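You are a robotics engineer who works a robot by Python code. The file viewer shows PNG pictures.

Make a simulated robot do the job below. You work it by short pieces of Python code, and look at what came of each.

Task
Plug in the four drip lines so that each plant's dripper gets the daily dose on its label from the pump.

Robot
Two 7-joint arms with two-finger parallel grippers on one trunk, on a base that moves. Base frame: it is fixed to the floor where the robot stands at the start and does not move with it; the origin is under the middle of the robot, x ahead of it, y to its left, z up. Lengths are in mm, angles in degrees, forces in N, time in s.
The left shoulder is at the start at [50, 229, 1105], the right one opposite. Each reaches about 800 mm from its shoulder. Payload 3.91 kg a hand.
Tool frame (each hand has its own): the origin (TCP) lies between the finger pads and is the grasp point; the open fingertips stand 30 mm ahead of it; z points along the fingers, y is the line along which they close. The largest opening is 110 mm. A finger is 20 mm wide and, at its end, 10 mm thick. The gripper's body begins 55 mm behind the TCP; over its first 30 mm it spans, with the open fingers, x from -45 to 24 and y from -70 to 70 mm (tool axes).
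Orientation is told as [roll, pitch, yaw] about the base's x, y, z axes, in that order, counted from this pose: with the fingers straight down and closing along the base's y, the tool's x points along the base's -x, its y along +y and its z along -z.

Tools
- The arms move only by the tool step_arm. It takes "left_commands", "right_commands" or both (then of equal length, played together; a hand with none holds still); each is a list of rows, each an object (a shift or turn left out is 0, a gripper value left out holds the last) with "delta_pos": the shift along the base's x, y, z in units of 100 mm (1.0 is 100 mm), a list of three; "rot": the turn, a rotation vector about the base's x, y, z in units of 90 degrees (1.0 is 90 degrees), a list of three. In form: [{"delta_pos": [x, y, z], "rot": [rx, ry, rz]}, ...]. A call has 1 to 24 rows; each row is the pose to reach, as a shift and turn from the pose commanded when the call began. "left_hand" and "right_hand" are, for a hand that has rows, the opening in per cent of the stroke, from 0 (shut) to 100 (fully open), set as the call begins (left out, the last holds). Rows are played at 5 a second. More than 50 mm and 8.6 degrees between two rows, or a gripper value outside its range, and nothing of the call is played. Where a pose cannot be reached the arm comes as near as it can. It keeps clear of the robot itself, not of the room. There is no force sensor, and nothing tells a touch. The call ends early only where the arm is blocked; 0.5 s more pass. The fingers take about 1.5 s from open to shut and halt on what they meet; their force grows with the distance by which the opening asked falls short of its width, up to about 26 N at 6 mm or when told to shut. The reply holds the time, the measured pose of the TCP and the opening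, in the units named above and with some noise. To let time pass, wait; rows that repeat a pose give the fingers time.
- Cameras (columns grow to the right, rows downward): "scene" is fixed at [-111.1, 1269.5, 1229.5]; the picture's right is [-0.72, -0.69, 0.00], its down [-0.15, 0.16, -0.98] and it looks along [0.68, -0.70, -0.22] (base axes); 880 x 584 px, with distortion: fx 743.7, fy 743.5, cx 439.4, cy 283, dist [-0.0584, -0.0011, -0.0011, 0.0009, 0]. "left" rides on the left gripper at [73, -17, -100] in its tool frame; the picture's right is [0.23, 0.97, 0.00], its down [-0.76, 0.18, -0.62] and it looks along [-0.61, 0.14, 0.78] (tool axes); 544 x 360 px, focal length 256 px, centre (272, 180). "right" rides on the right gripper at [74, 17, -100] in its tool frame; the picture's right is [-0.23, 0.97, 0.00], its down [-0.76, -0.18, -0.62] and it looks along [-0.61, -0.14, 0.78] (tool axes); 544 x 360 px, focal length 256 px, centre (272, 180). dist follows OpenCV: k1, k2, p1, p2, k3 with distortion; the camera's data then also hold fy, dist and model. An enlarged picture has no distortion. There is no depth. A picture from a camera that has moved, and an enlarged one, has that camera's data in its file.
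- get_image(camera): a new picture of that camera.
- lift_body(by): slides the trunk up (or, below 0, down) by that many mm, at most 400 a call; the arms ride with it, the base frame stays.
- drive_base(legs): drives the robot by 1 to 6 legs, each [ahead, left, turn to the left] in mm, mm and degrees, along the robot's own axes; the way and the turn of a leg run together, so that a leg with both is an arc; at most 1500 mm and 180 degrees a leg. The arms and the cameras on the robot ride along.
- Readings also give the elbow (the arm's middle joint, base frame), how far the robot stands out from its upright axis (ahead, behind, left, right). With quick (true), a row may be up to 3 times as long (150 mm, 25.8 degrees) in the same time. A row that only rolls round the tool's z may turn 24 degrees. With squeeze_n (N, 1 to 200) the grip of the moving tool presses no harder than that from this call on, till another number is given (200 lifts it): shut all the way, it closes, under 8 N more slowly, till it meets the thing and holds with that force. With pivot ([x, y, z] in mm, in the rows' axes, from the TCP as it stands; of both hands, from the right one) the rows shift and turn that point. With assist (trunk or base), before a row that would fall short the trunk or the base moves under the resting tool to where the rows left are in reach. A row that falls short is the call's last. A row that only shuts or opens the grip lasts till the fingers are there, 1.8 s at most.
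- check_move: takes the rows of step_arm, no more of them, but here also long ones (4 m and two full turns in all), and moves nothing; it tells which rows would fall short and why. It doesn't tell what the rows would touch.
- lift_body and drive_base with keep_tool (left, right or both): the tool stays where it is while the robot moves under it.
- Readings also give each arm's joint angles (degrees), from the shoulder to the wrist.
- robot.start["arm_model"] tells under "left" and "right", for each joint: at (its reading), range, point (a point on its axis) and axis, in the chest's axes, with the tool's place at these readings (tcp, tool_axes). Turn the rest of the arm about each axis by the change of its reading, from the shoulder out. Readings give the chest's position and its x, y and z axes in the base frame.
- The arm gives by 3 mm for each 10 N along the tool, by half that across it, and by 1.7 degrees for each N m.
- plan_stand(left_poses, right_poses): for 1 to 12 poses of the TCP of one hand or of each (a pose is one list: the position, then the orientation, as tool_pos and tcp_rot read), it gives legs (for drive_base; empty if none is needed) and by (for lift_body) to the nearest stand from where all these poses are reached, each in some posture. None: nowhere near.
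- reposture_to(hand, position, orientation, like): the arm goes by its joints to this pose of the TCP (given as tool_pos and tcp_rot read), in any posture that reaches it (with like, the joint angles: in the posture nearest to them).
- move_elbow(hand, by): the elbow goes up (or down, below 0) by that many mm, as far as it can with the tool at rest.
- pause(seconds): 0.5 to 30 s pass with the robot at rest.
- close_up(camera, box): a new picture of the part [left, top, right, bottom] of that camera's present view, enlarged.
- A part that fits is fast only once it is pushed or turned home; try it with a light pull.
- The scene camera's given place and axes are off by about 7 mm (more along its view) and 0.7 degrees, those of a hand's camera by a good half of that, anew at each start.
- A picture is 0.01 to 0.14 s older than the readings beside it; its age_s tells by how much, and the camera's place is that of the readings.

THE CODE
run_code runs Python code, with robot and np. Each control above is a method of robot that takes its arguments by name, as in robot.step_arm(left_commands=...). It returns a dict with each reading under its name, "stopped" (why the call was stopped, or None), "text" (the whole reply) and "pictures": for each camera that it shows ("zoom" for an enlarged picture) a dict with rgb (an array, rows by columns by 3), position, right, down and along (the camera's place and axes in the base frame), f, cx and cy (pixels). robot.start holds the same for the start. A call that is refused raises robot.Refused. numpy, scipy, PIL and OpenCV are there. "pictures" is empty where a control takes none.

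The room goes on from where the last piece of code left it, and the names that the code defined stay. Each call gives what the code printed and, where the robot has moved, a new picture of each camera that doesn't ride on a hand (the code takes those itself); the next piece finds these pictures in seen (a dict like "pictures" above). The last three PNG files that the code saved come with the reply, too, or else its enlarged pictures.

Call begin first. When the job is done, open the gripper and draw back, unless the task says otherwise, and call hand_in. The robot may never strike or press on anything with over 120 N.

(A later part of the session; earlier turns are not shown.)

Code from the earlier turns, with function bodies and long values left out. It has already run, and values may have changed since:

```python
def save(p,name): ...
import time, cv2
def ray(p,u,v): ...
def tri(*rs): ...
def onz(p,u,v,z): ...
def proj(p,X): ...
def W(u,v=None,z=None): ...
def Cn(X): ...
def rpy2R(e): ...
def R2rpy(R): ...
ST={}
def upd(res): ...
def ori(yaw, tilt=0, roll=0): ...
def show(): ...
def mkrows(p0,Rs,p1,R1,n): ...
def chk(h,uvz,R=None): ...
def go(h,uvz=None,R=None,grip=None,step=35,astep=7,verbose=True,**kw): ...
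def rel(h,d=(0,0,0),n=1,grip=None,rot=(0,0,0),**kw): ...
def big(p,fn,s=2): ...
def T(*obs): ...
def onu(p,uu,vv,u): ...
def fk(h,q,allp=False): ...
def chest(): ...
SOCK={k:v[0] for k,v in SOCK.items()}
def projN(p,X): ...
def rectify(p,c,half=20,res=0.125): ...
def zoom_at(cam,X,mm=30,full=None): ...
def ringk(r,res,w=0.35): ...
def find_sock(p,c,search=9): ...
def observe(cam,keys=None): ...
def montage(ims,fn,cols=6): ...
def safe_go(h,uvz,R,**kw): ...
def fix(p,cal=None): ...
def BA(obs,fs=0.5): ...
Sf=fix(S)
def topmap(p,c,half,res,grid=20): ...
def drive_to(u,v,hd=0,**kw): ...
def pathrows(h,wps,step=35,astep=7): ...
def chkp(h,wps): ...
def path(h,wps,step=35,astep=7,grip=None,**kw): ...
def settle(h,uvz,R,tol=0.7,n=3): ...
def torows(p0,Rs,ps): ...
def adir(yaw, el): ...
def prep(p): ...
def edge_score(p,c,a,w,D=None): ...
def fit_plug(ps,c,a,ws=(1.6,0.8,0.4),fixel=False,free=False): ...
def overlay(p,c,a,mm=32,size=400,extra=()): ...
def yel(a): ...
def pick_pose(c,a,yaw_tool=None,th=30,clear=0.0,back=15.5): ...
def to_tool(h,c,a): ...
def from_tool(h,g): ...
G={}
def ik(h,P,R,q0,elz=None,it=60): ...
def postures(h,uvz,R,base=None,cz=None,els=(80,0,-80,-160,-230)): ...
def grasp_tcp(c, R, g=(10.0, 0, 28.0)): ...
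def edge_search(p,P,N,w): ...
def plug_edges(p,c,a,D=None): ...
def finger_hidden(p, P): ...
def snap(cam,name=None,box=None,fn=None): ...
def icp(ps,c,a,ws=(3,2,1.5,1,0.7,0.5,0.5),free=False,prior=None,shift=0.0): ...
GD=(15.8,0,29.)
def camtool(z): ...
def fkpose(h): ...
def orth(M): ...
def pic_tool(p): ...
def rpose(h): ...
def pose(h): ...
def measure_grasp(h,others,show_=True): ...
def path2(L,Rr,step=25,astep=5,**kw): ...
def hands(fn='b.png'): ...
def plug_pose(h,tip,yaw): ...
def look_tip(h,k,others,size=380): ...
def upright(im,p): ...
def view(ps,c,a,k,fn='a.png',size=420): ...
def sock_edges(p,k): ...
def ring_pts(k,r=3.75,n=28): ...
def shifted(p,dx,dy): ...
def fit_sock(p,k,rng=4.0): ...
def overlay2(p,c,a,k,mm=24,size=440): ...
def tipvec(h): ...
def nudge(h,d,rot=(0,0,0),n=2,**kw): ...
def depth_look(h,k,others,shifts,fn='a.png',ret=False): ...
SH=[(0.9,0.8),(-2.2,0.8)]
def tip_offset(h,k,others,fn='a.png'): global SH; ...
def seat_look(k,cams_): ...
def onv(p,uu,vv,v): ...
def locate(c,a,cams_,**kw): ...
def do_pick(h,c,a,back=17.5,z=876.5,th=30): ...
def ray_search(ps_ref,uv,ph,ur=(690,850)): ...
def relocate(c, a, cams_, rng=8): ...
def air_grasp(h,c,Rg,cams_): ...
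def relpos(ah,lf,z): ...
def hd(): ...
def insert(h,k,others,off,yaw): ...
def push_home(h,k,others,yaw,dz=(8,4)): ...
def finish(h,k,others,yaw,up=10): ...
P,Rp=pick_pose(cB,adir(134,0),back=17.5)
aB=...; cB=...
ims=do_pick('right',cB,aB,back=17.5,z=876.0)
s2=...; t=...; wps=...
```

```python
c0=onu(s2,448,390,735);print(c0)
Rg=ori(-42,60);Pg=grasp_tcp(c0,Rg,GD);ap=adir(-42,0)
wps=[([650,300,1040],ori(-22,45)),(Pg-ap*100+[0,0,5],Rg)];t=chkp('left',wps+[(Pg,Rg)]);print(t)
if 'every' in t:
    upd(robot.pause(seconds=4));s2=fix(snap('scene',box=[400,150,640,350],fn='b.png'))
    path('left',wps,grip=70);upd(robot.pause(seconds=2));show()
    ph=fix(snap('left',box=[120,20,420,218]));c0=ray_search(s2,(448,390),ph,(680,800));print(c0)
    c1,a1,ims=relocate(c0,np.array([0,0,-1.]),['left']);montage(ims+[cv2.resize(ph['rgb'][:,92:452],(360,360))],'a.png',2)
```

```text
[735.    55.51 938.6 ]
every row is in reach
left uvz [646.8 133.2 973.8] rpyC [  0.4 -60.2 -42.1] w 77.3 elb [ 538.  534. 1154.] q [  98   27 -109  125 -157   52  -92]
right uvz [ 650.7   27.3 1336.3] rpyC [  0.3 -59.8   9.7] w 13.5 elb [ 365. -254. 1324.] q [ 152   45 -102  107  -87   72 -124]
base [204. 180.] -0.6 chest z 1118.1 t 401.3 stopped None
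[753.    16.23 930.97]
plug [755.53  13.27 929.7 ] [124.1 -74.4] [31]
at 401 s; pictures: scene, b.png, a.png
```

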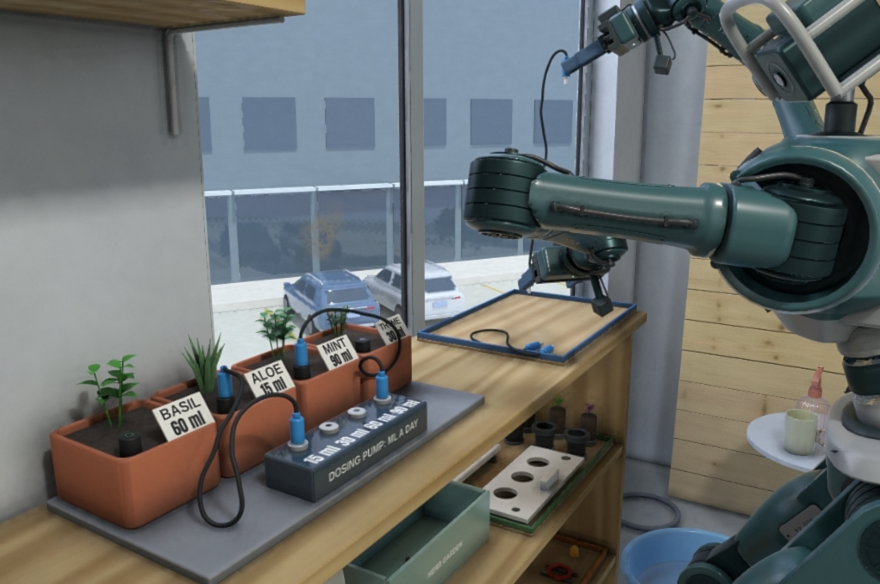

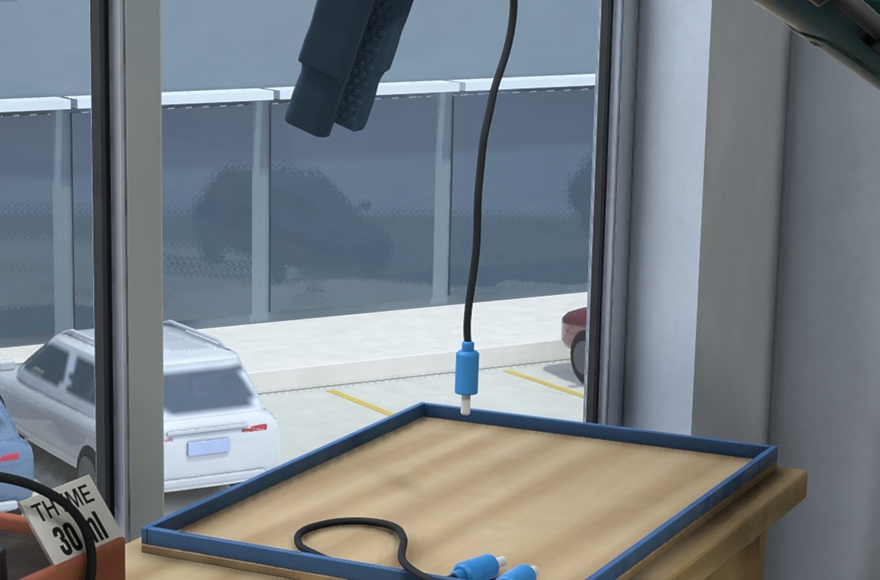

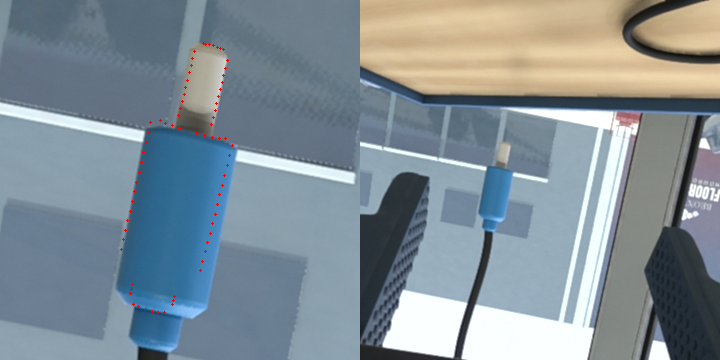

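```python
def depth_fit(h,c,rng=(-70,30)):
    z=fix(zoom_at(h,c+[0,0,12],mm=45));prep(z);o=Cn(z['position']);d=(c-o)/np.linalg.norm(c-o);a=np.array([0,0,-1.]);rt=np.cross(d,[0,0,1.])
    cand=sorted(((edge_score(z,c+d*t+rt*dx+[0,0,dz],a,1.0),t,dx,dz) for t in np.arange(rng[0],rng[1],6) for dx in np.arange(-6,6.1,1.5) for dz in np.arange(-6,6.1,1.5)),reverse=True)[:3]
    res=[icp([z],c+d*t+rt*dx+[0,0,dz],a) for s,t,dx,dz in cand];c,a,ql=max(res,key=lambda r:r[2][0]);print(c,yel(a),ql);return c,a,overlay(z,c,a,size=360)
upd(robot.pause(seconds=3))
c1,a1,im=depth_fit('left',c1);upd(robot.pause(seconds=0.5));c1,a1,im2=depth_fit('left',c1,(-12,13));montage([im,im2],'a.png',2)
print(onu(s2,466,395,c1[0]))
```

```text
[730.93  35.32 934.58] [110.5 -88. ] [76]
[730.83  35.46 934.63] [ 99.4 -88.5] [71]
[730.83  36.98 932.2 ]
at 405 s; pictures: scene, a.png
```

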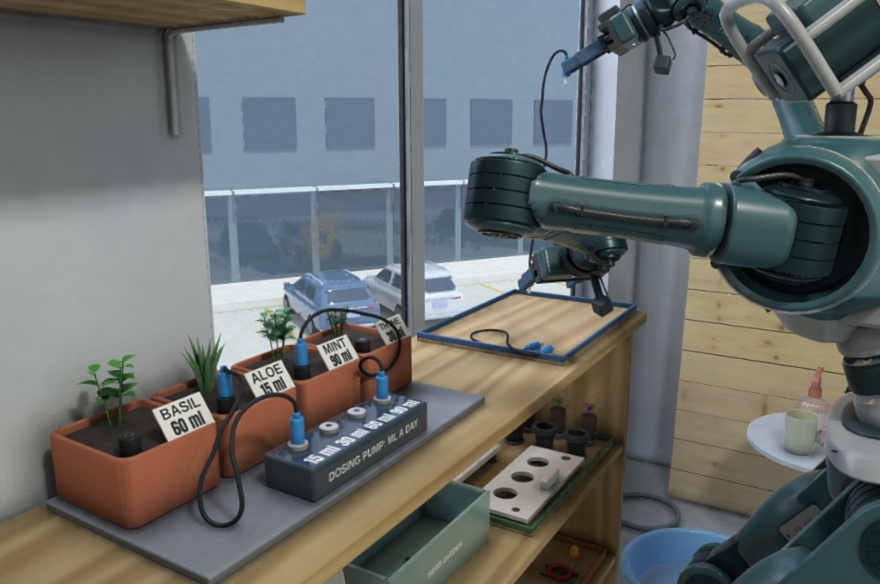

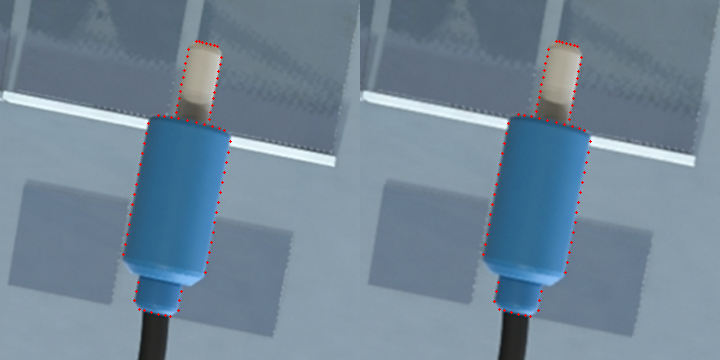

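```python
ims=air_grasp('left',c1,Rg,['left']);montage(ims,'a.png',3)
if 12<ST['left_gripper_width']<15:
    ok=path2((relpos(520,-20,1100),ori(-36,60)),(relpos(480,-190,1290),ori(20,60)),step=15)
    ok=ok and path2((relpos(520,130,1240),ori(-30,52)),(relpos(530,-70,1170),ori(25,60)),step=15)
    if ok:
        drive_to(105,180,0);upd(robot.lift_body(by=-90));drive_to(105,500,0);drive_to(125,500,0)
    show();l_,r_=hands()
```

```text
off by 3.1 0.3 52.1, 44.6, -101.5, 107.3, -86.6, 72.2, -123.7]
right_elbow: [412.7, -165.7, 1323.7]
left joints allow a turn about the tool's z of: [120.0, -330.0]
trunk travel left (down, up): [-338.0, 165.0]
robot x, y, heading: [157.9, 221.6, 12.4]
stands out: [525.0, 295.0, 358.0, 498.0]
chest position: [159.4, 222.0, 1118.1]
chest axes: [[0.9763, 0.2165, 0.0], [-0.2165, 0.9763, -0.0001], [0.0, 0.0001, 1.0]]
plug [731.34  35.04 933.98] [ 97.5 -88.8] [73]
plug [731.87  34.27 933.02] [123.5 -88. ] [71]
in tool (array([16.11, -1.28, 29.85]), array([0.88, 0.01, 0.47]))
plug [732.37  33.73 933.62] [123.9 -88.3] [73]
in tool (array([16.29,  1.44, 29.49]), array([0.88, 0.01, 0.48]))
width 13.5
shifts [[-0.1, 0.1]]
left shoulder [17.14  0.58 28.08] axis [87.3  -0.57 48.76] tip [29.27  0.5  34.86] angle 60.8 [52]
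left uvz [ 644.2  632.5 1152.7] rpyC [  0.3 -52.1 -29.8] w 13.6 elb [ 345.  940. 1183.] q [ 134   46 -101  102  -82   58 -148]
right uvz [ 655.7  430.4 1081. ] rpyC [ -0.1 -60.2  25.7] w 13.5 elb [ 376.   87. 1180.] q [ 128   40 -107  113 -112   48 -116]
base [128. 506.] -0.3 chest z 1028.4 t 429.2 stopped None
at 429 s; pictures: scene, a.png, b.png
```

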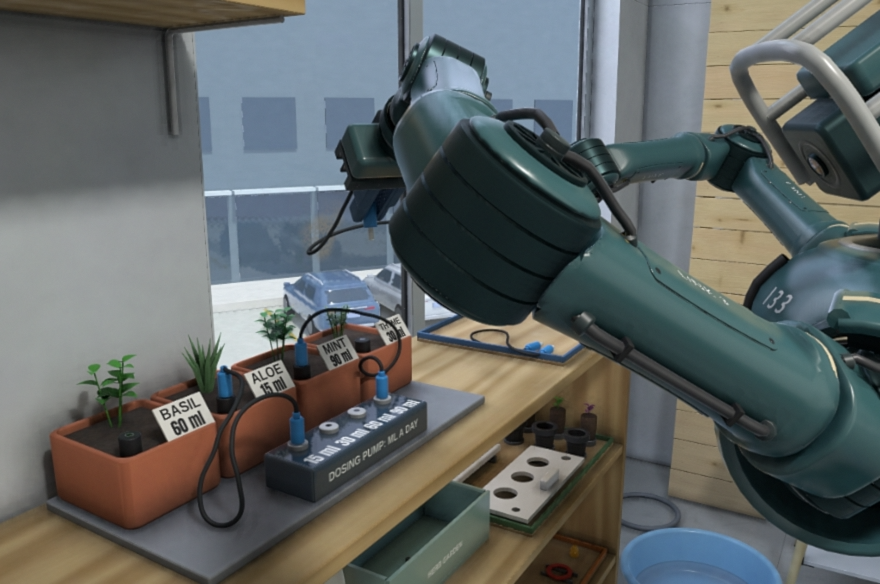

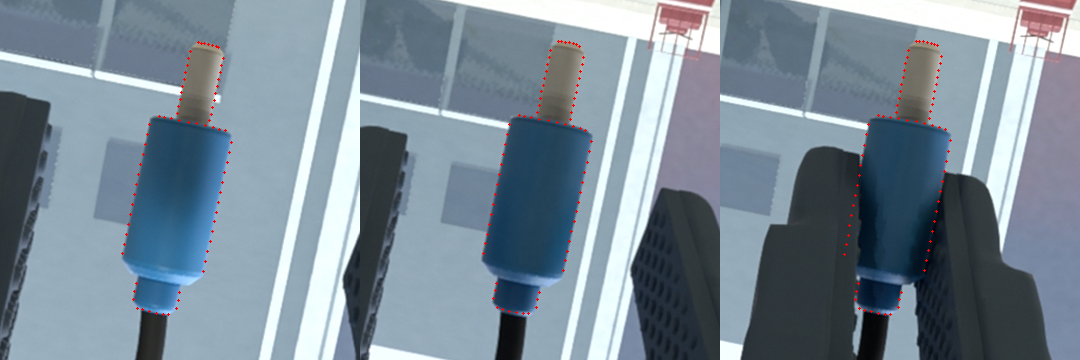

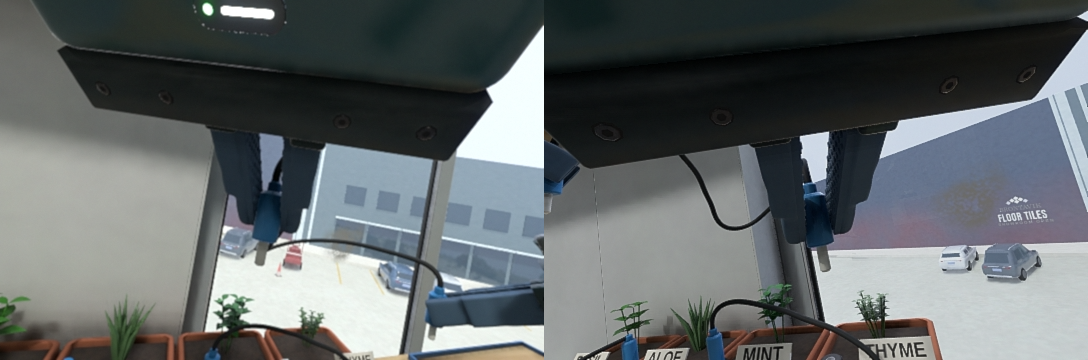

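```python
G['right'],_=measure_grasp('right',[])
P,R=plug_pose('right',SOCK['thyme']+[0,0,75],25)
if path2(([620,670,1140],ori(-32,45)),(P,R),step=15):
    upd(robot.pause(seconds=0.5));l_,r_=hands('c.png')
    P,R=plug_pose('right',SOCK['thyme']+[0,0,12],25);go('right',P,R,step=8);upd(robot.pause(seconds=0.7));show();l_,r_=hands()
    off,i0=tip_offset('right','thyme',['left','scene'])
```

```text
shifts [[-0.0, 0.1]]
right shoulder [12.42  0.66 35.1 ] axis [86.91 -0.55 49.46] tip [24.5   0.58 41.98] angle 60.4 [49]
left uvz [ 621.6  669.  1140.3] rpyC [ -0.1 -45.  -32. ] w 13.6 elb [ 330.  963. 1172.] q [ 134   51 -100  103  -74   66 -157]
right uvz [753.4 478.  993.8] rpyC [  1.3 -60.5  23.9] w 13.5 elb [ 447.  154. 1133.] q [ 112   26 -110   93 -125   39 -112]
base [128. 506.] -0.3 chest z 1028.6 t 434.6 stopped None
tip - hole [-1.59  0.69 12.37] axis [ -0.82   0.99 -99.99] [25, 22, 33] shifts [[-0.7, -1.6], [-1.4, -0.3], [0.1, 0.2]]
at 435 s; pictures: scene, c.png, b.png, a.png
```

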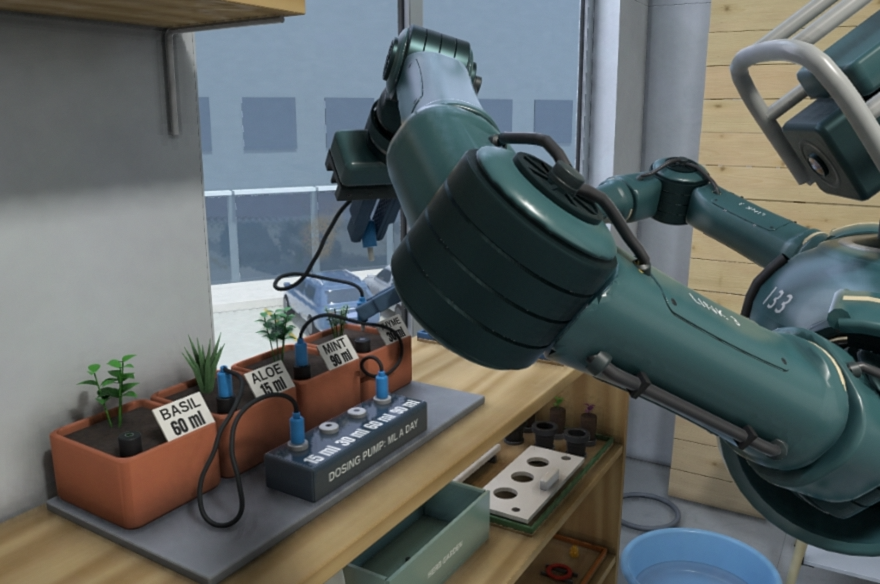

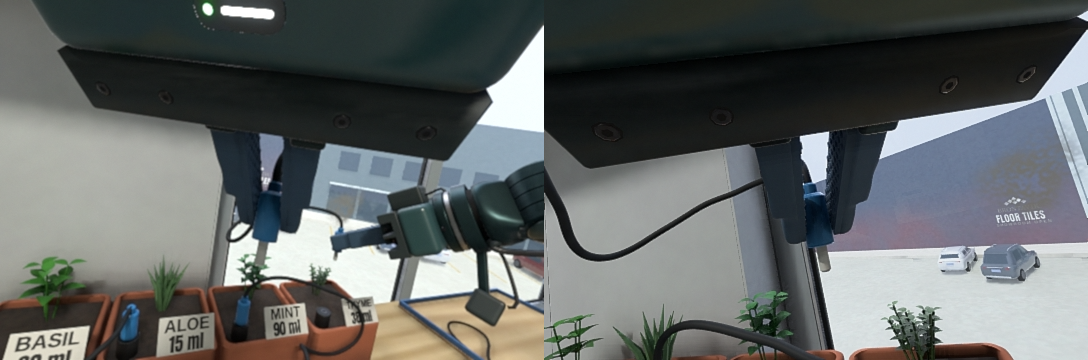

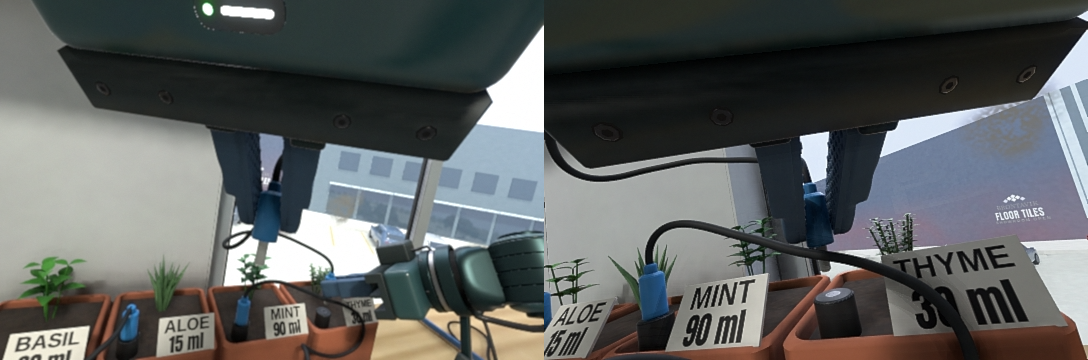

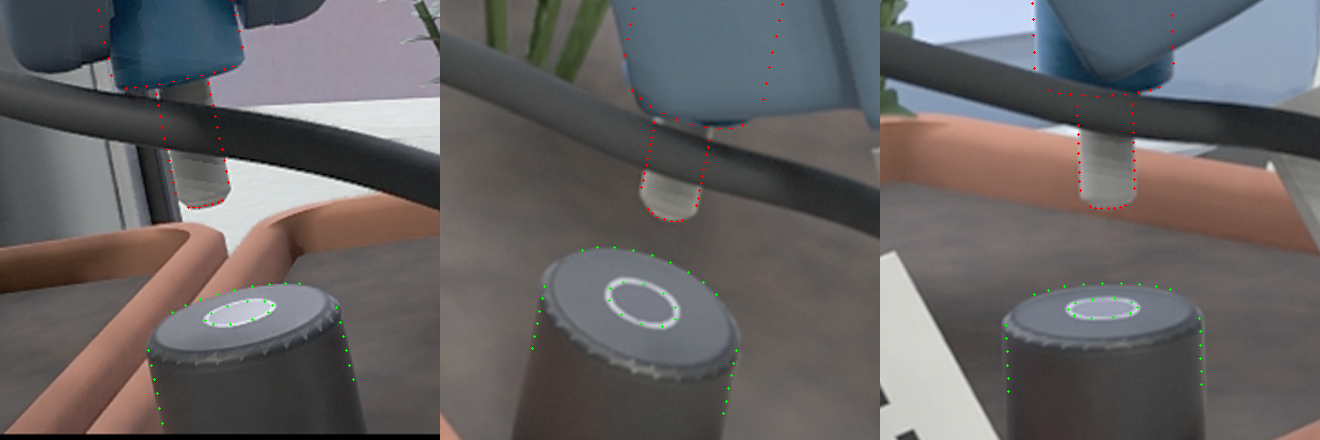

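```python
rel('right',[0,0,22],n=3);rel('right',[16,0,0],n=2);rel('right',[0,0,-24],n=4);rel('right',[-46,0,0],n=6);upd(robot.pause(seconds=1.5))
rel('right',[31.6,-0.7,0],n=4);upd(robot.pause(seconds=0.7));l_,r_=hands()
off,i0=tip_offset('right','thyme',['left','scene'])
```

```text
tip - hole [-0.78  0.72 11.04] axis [ -0.5    1.09 -99.99] [21, 27, 43] shifts [[-0.8, -1.1], [-1.3, -0.4], [0.1, 0.3]]
at 443 s; pictures: scene, b.png, a.png
```

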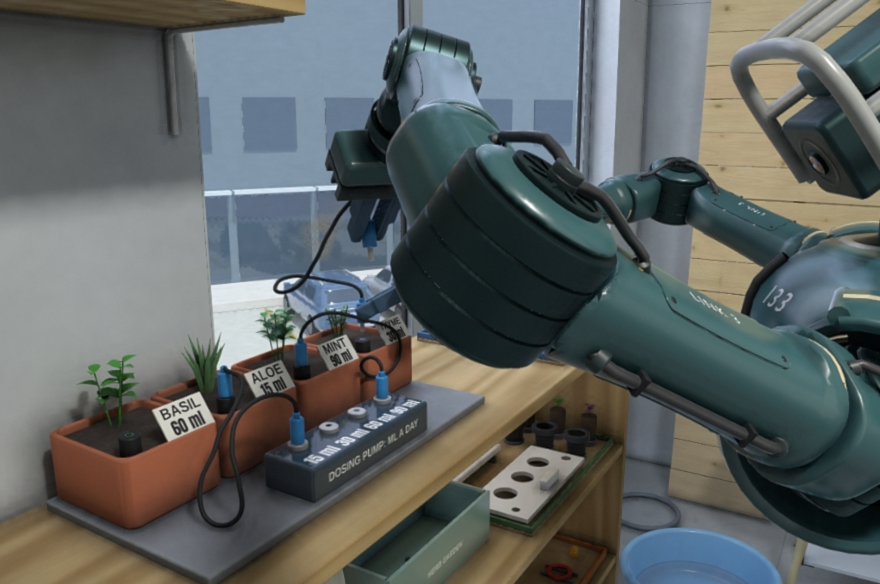

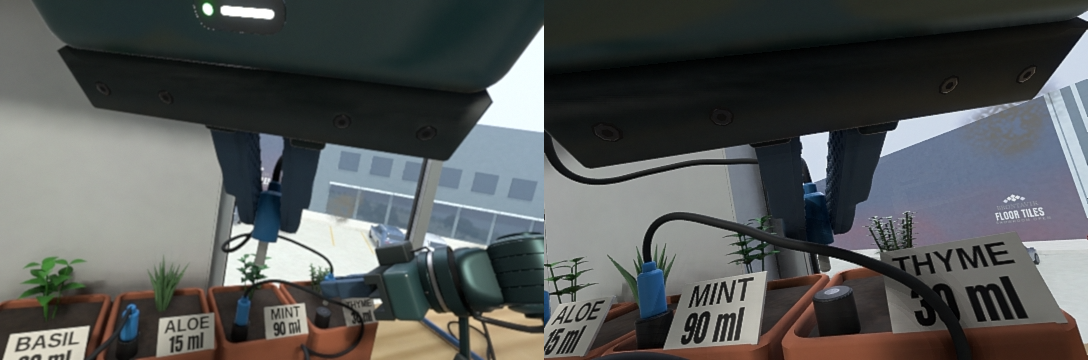

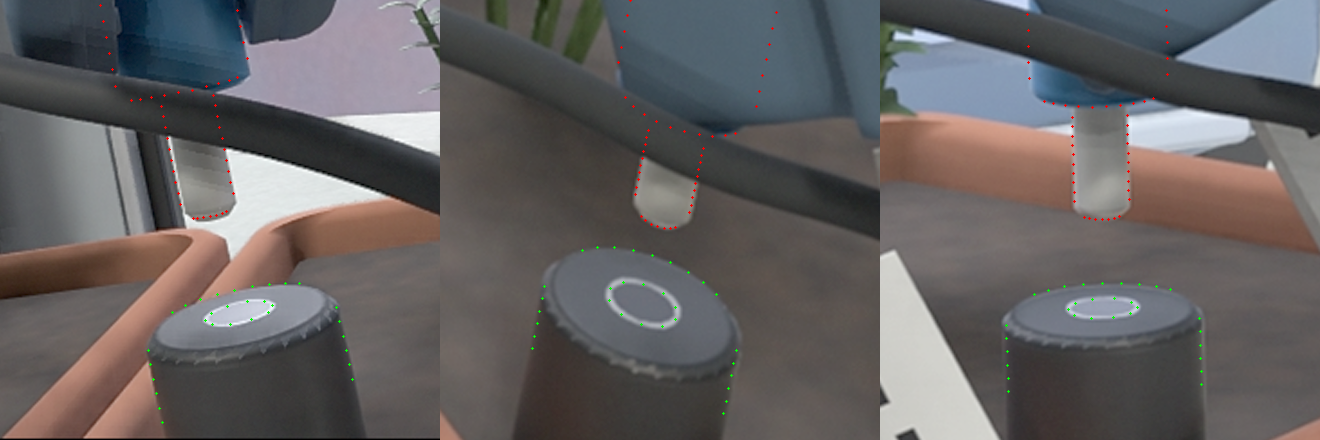

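```python
nudge('right',[0.8,-0.7,-8],n=4);off,i0=tip_offset('right','thyme',['left','scene'],fn='b.png')
if np.hypot(*off[:2])<1.2:
    nudge('right',[-off[0],-off[1],-off[2]-7],n=6);i1=depth_look('right','thyme',['left','scene'],SH,ret=True);montage(i1,'a.png',3)
```

```text
tip - hole [-1.28 -0.56  1.68] axis [ -1.47   1.54 -99.98] [20, 22, 46] shifts [[-1.4, -0.7], [-1.4, -0.2], [0.0, 0.3]]
at 444 s; pictures: scene, b.png
```

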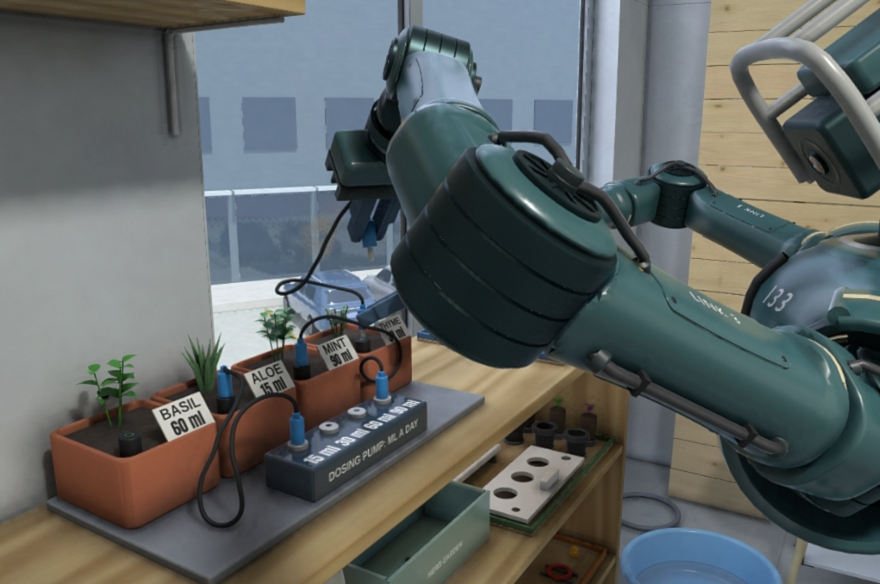

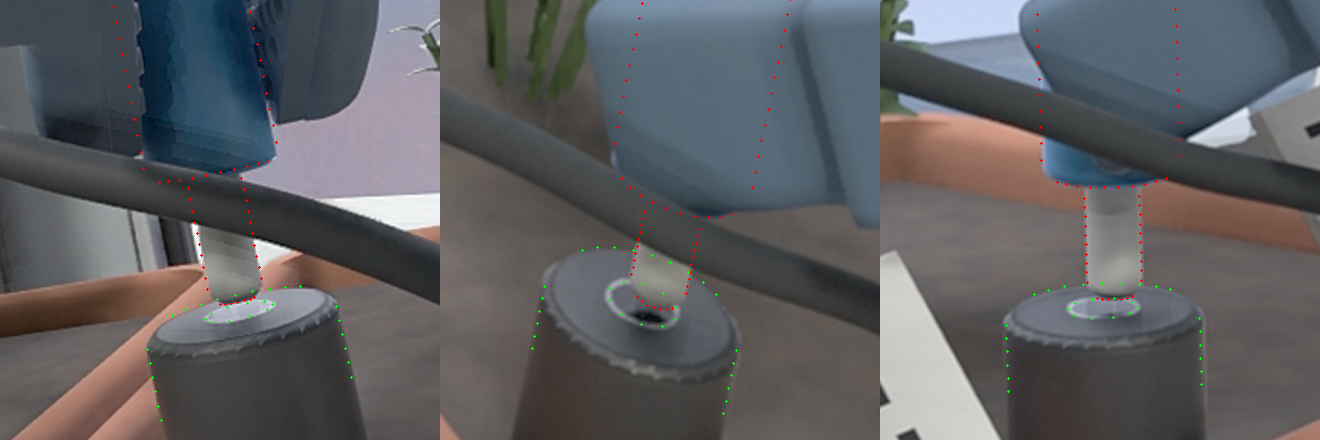

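```python
nudge('right',[1.3,0.5,0.5],n=1);off,i0=tip_offset('right','thyme',['left','scene'],fn='b.png')
if np.hypot(*off[:2])<1.2:
    nudge('right',[-off[0]*0.7,-off[1]*0.7,-off[2]-8],n=6);i1=depth_look('right','thyme',['left','scene'],SH,ret=True);montage(i1,'b.png',3)
```

```text
tip - hole [0.08 0.3  1.95] axis [ -0.91   1.32 -99.99] [19, 20, 46] shifts [[-0.7, -1.8], [-1.3, -0.3], [0.0, 0.2]]
shoulder - socket top [ 0.23 -0.26  9.11] axis [  -0.06    0.69 -100.  ] [16, 10, 33] tcp [754.42 478.32 977.5 ] w 13.5
at 448 s; pictures: scene, b.png
```

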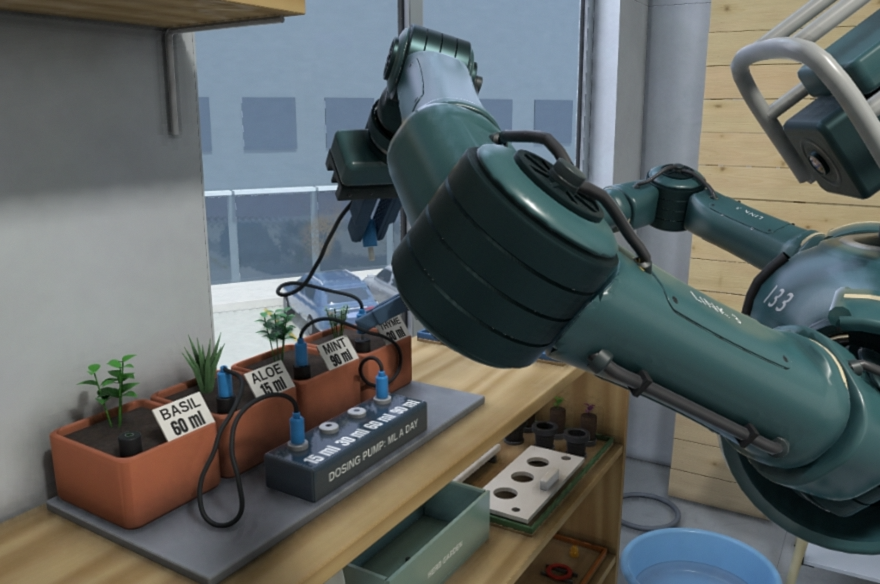

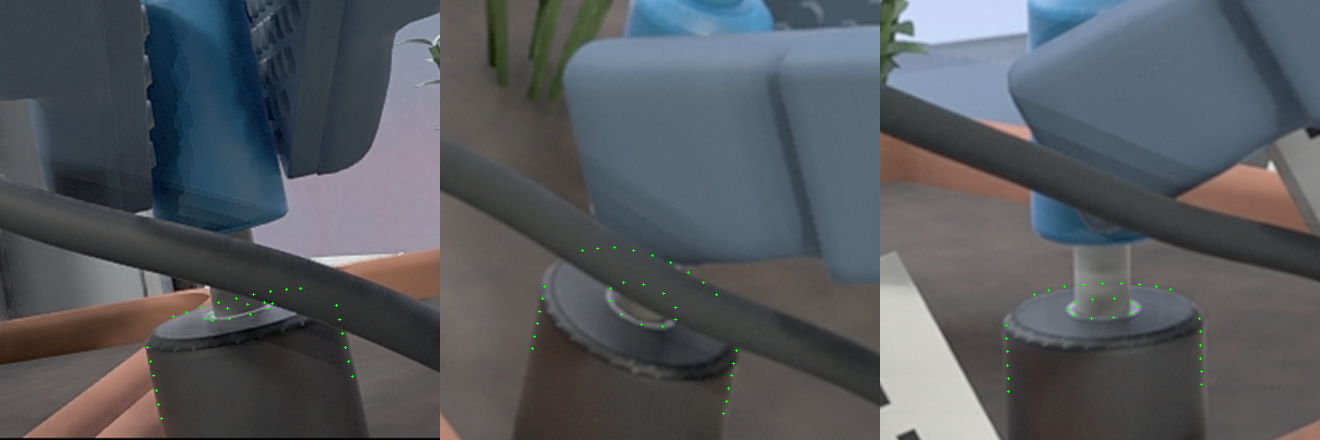

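```python
SH=[SH[0],SH[2]];push_home('right','thyme',['scene'],25)
```

```text
shoulder - socket top [-0.06 -0.13  1.19] axis [  1.35   1.42 -99.98] [7, 10] tcp [754.64 476.88 970.7 ] w 13.5
shoulder - socket top [ 0.08 -0.08 -3.14] axis [  1.03   1.2  -99.99] [16, 7] tcp [755.15 478.25 966.02] w 13.5
at 451 s; pictures: scene, b.png
```

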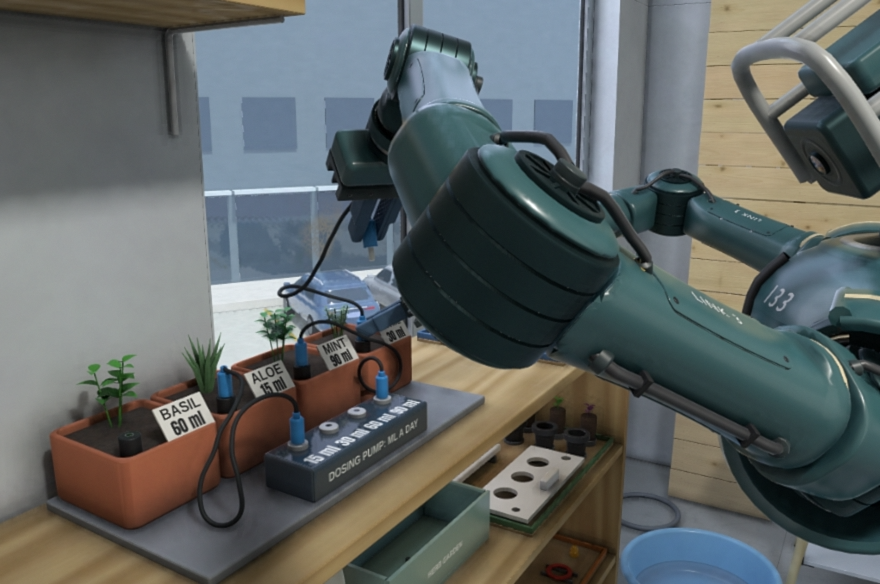

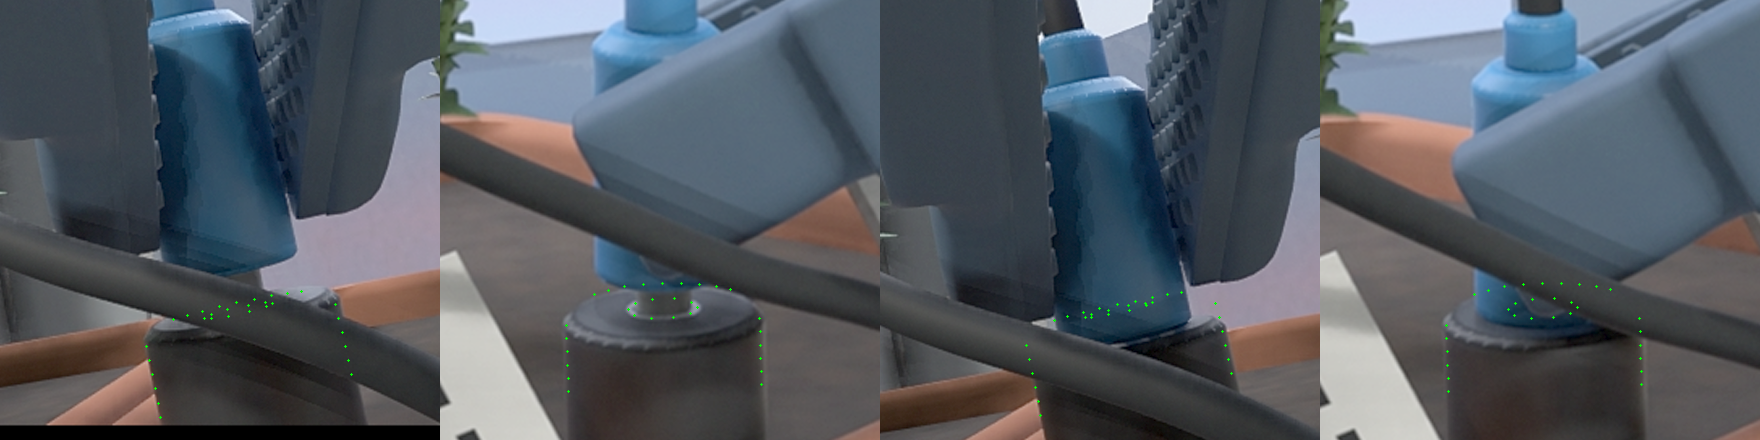

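```python
ims=finish('right','thyme',['scene'],25,up=30)
wps=[([620,430,1030],ori(28,52)),([570,480,1010],ori(36,48))];t=chkp('right',wps);print(t)
if 'every' in t: path('right',wps,grip=100)
ims+=seat_look('thyme',['scene']);montage(ims,'c.png',3)
G['left'],_=measure_grasp('left',[])
P,R=plug_pose('left',SOCK['o30']+[0,0,13],-22)
wps=[(P+[-5,0,90],R),(P,R)];t=chkp('left',wps+[(P-[0,0,34],R)]);print(t)
if 'every' in t: path('left',wps,step=12)
upd(robot.pause(seconds=0.7));show();l_,r_=hands()
off,i0=tip_offset('left','o30',['right'])
```

```text
shoulder - socket top [ 0.35 -0.29 -0.04] axis [  -0.26    0.66 -100.  ] [13, 14] tcp [755.81 476.48 967.23] w 13.5
every row is in reach
shifts [[-0.1, 0.1]]
left shoulder [17.22  0.75 28.05] axis [86.81  0.22 49.64] tip [29.28  0.78 34.95] angle 60.2 [51]
every row is in reach
left uvz [675.2 670.3 955. ] rpyC [  0.  -60.3 -21.9] w 13.6 elb [ 353.  983. 1090.] q [ 112   56 -112  119 -135   41 -113]
right uvz [ 569.5  480.  1010.4] rpyC [ -0.1 -47.9  36. ] w 110.0 elb [ 391.  107. 1176.] q [ 127   36 -106  124 -104   51 -116]
base [128. 506.] -0.3 chest z 1027.8 t 464.0 stopped None
tip - hole [-1.87 -1.66 13.02] axis [  1.77  -0.44 -99.98] [45, 44] shifts [[0.0, 0.2], [-1.4, 0.7]]
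at 464 s; pictures: scene, c.png, b.png, a.png
```

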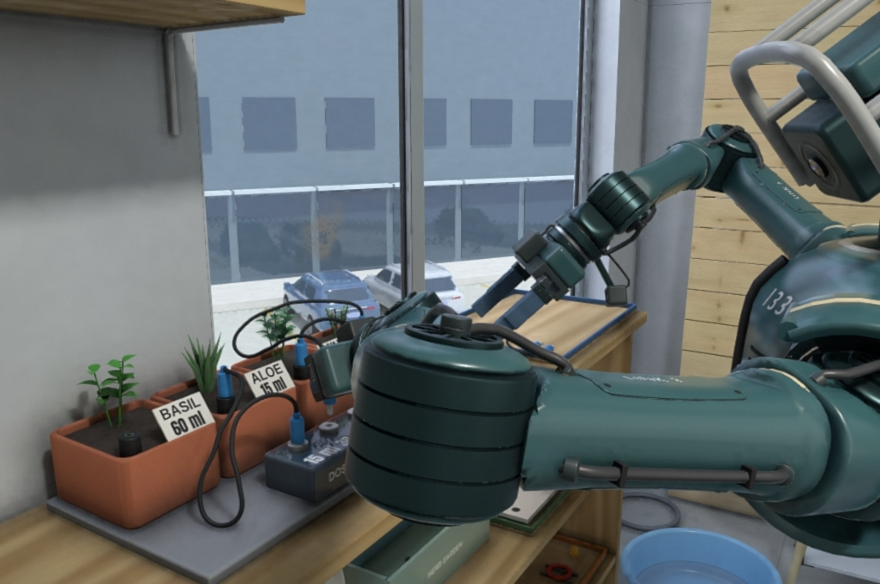

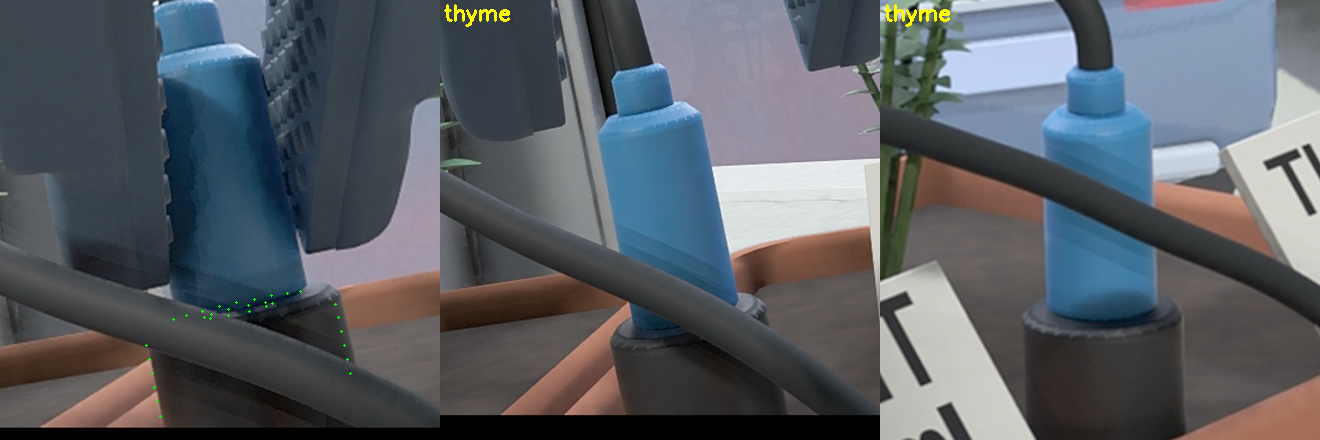

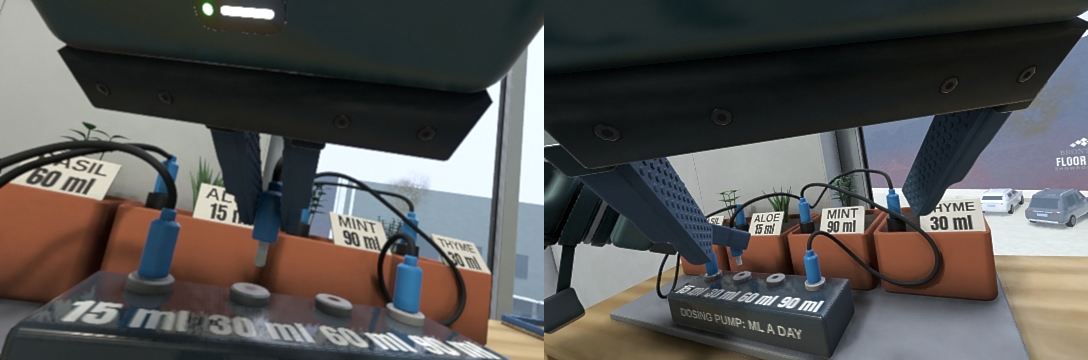

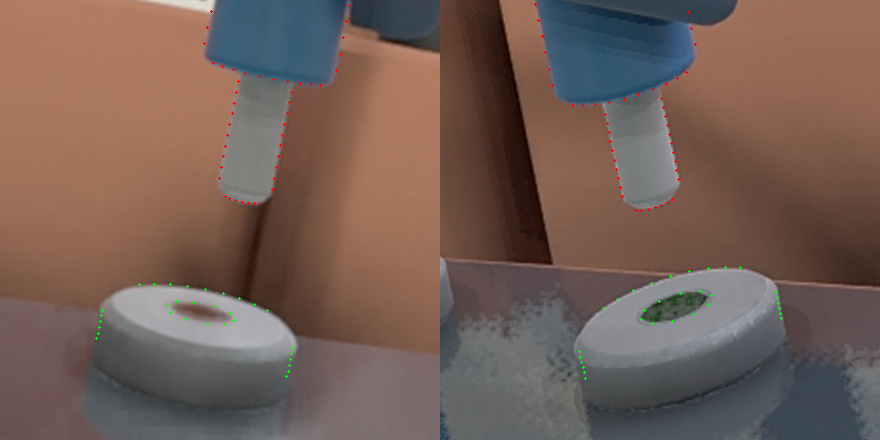

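```python
nudge('left',[0,0,0],rot=(0,0.8,0),n=1)
def insert(h,k,others,off,yaw):
    gain=1.0
    for it in range(4):
        nudge(h,[-off[0]*gain,-off[1]*gain,3-off[2]],n=3)
        off,i0=tip_offset(h,k,others,fn=None);gain=0.6
        if np.hypot(*off[:2])<0.8: break
    else: montage(i0,'a.png',len(i0));print('not centred');return False
    nudge(h,[-off[0]*0.6,-off[1]*0.6,-off[2]-8],n=6);i1=depth_look(h,k,others,SH,ret=True)
    montage(i0+i1,'a.png',len(i0)*2);return True
insert('left','o30',['right'],off,-22)
```

```text
tip - hole [0.73 0.9  4.02] axis [   0.42   -0.28 -100.  ] [52, 46] shifts [[1.7, -0.9], [-1.5, 0.8]]
tip - hole [0.03 0.22 2.98] axis [   0.41   -0.38 -100.  ] [47, 42] shifts [[0.7, -0.5], [-1.4, 0.8]]
shoulder - socket top [-0.19  0.16  7.49] axis [   0.15   -0.63 -100.  ] [36, 25] tcp [675.96 672.72 935.35] w 13.5
at 470 s; pictures: scene, a.png
```

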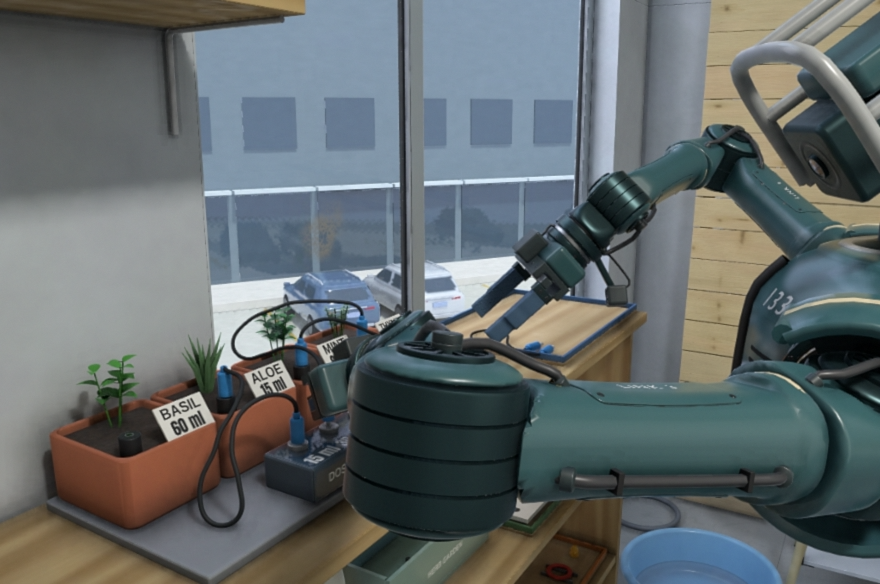

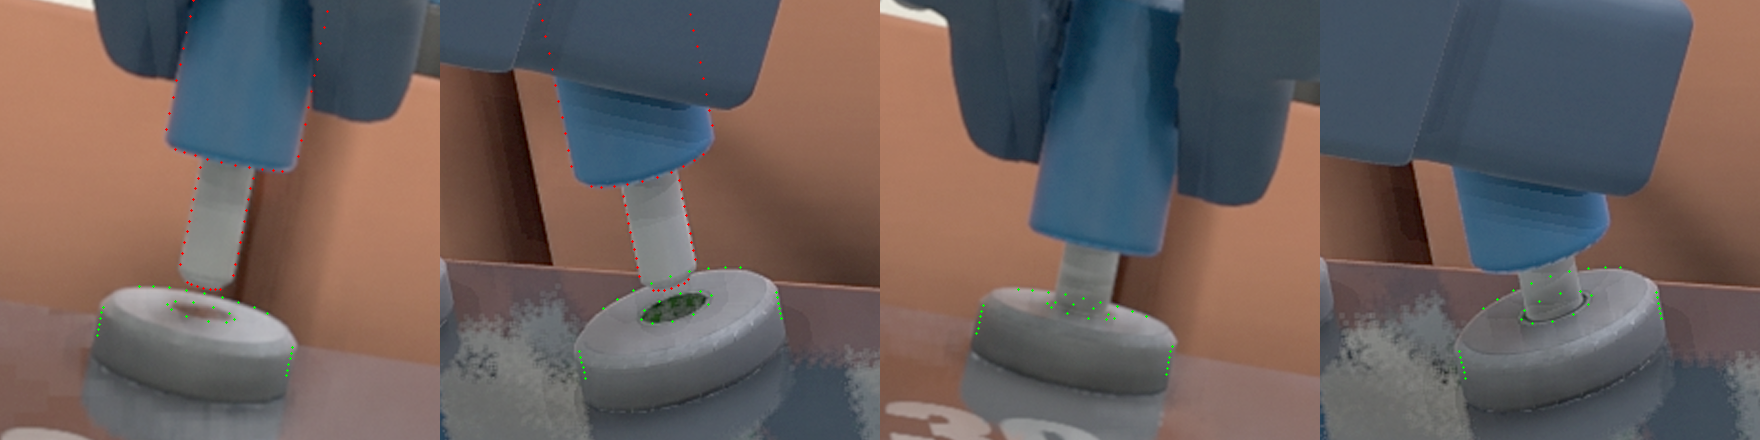

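```python
push_home('left','o30',['right'],-22)
```

```text
shoulder - socket top [ 1.06 -0.27  3.77] axis [   0.84   -0.29 -100.  ] [28, 9] tcp [675.71 672.93 932.17] w 13.6
shoulder - socket top [ 1.18 -0.24  0.27] axis [   0.54   -0.73 -100.  ] [27, 6] tcp [675.28 672.44 928.44] w 13.6
at 473 s; pictures: scene, b.png
```

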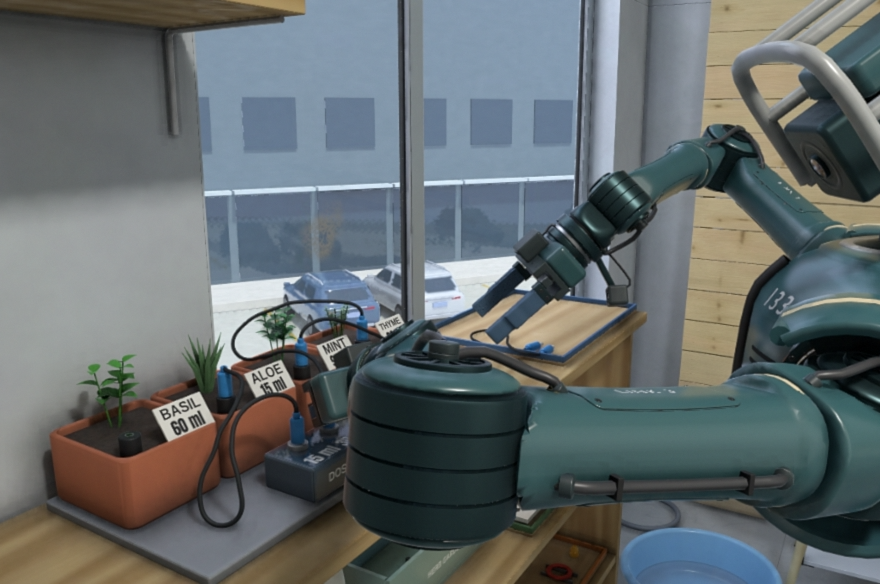

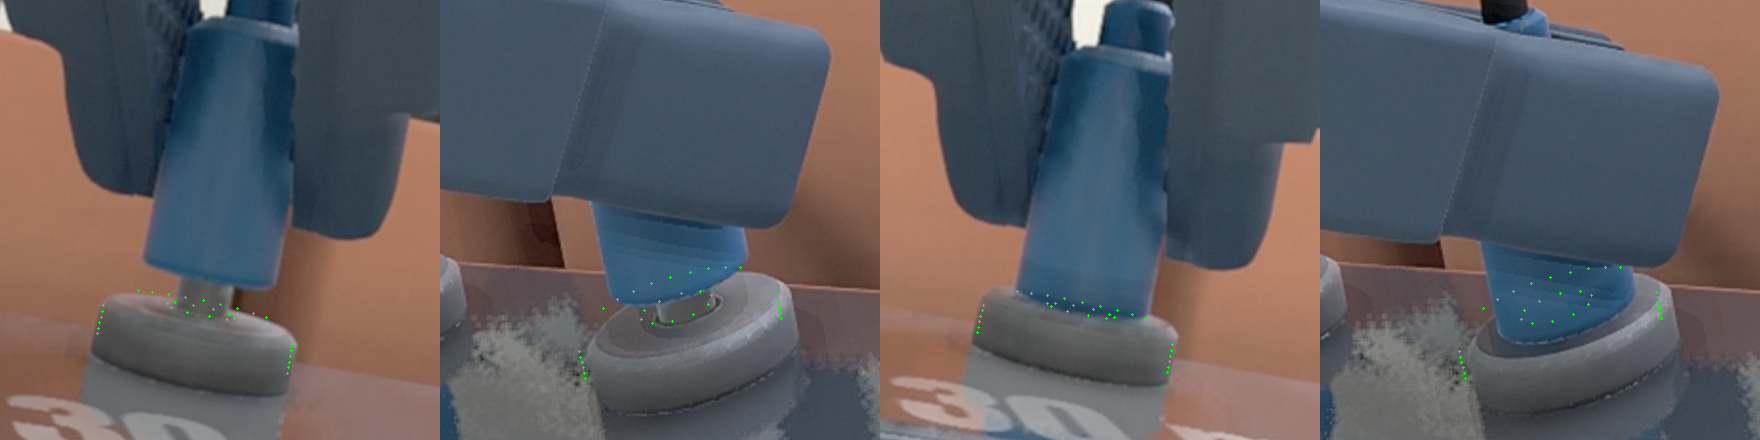

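```python
ims=finish('left','o30',['right'],-22);montage(ims+seat_look('o30',['right']),'a.png',3)
wps=[([570,720,1010],ori(-15,50)),([550,740,1080],ori(0,20))];t=chkp('left',wps);print(t)
if 'every' in t: path('left',wps)
wps=[([560,380,1050],ori(20,40)),([560,280,1060],ori(0,20))];t=chkp('right',wps);print(t)
if 'every' in t: path('right',wps)
upd(robot.lift_body(by=90));drive_to(130,170,0);drive_to(180,170,0)
cA=np.array([671.5,132.5,853.3]);aA=adir(-101,0)
P,Rp=pick_pose(cA,aA,back=17.5);P[2]=876.7
wps=[(P+[-20,60,170],ori(45,-10)),(P+[-15,15,70],Rp)];t=chkp('left',wps+[(P,Rp)]);print(t)
if 'every' in t:
    path('left',wps,grip=80);upd(robot.pause(seconds=0.5));show()
    z1=fix(zoom_at('left',[665,165,853],mm=60));save(z1,'b.png');z2=fix(zoom_at('scene',[665,165,853],mm=20,full=Sf));save(z2,'c.png')
```

```text
shoulder - socket top [-0.36  0.09 -0.21] axis [  -0.53   -0.38 -100.  ] [18, 7] tcp [676.59 672.03 928.09] w 13.5
every row is in reach
every row is in reach
every row is in reach
left uvz [661.5 177.7 947.5] rpyC [ 0.1 30.1 78.8] w 88.2 elb [ 512.  508. 1188.] q [ 106   23 -113   87  -50   54  -54]
right uvz [ 613.1  -51.7 1151. ] rpyC [  0.  -19.6   0.5] w 110.0 elb [ 369. -286. 1274.] q [ 140   51 -111  110  -71   87 -126]
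base [178. 172.] 0.1 chest z 1118.0 t 494.3 stopped None
at 494 s; pictures: scene, a.png, b.png, c.png
```

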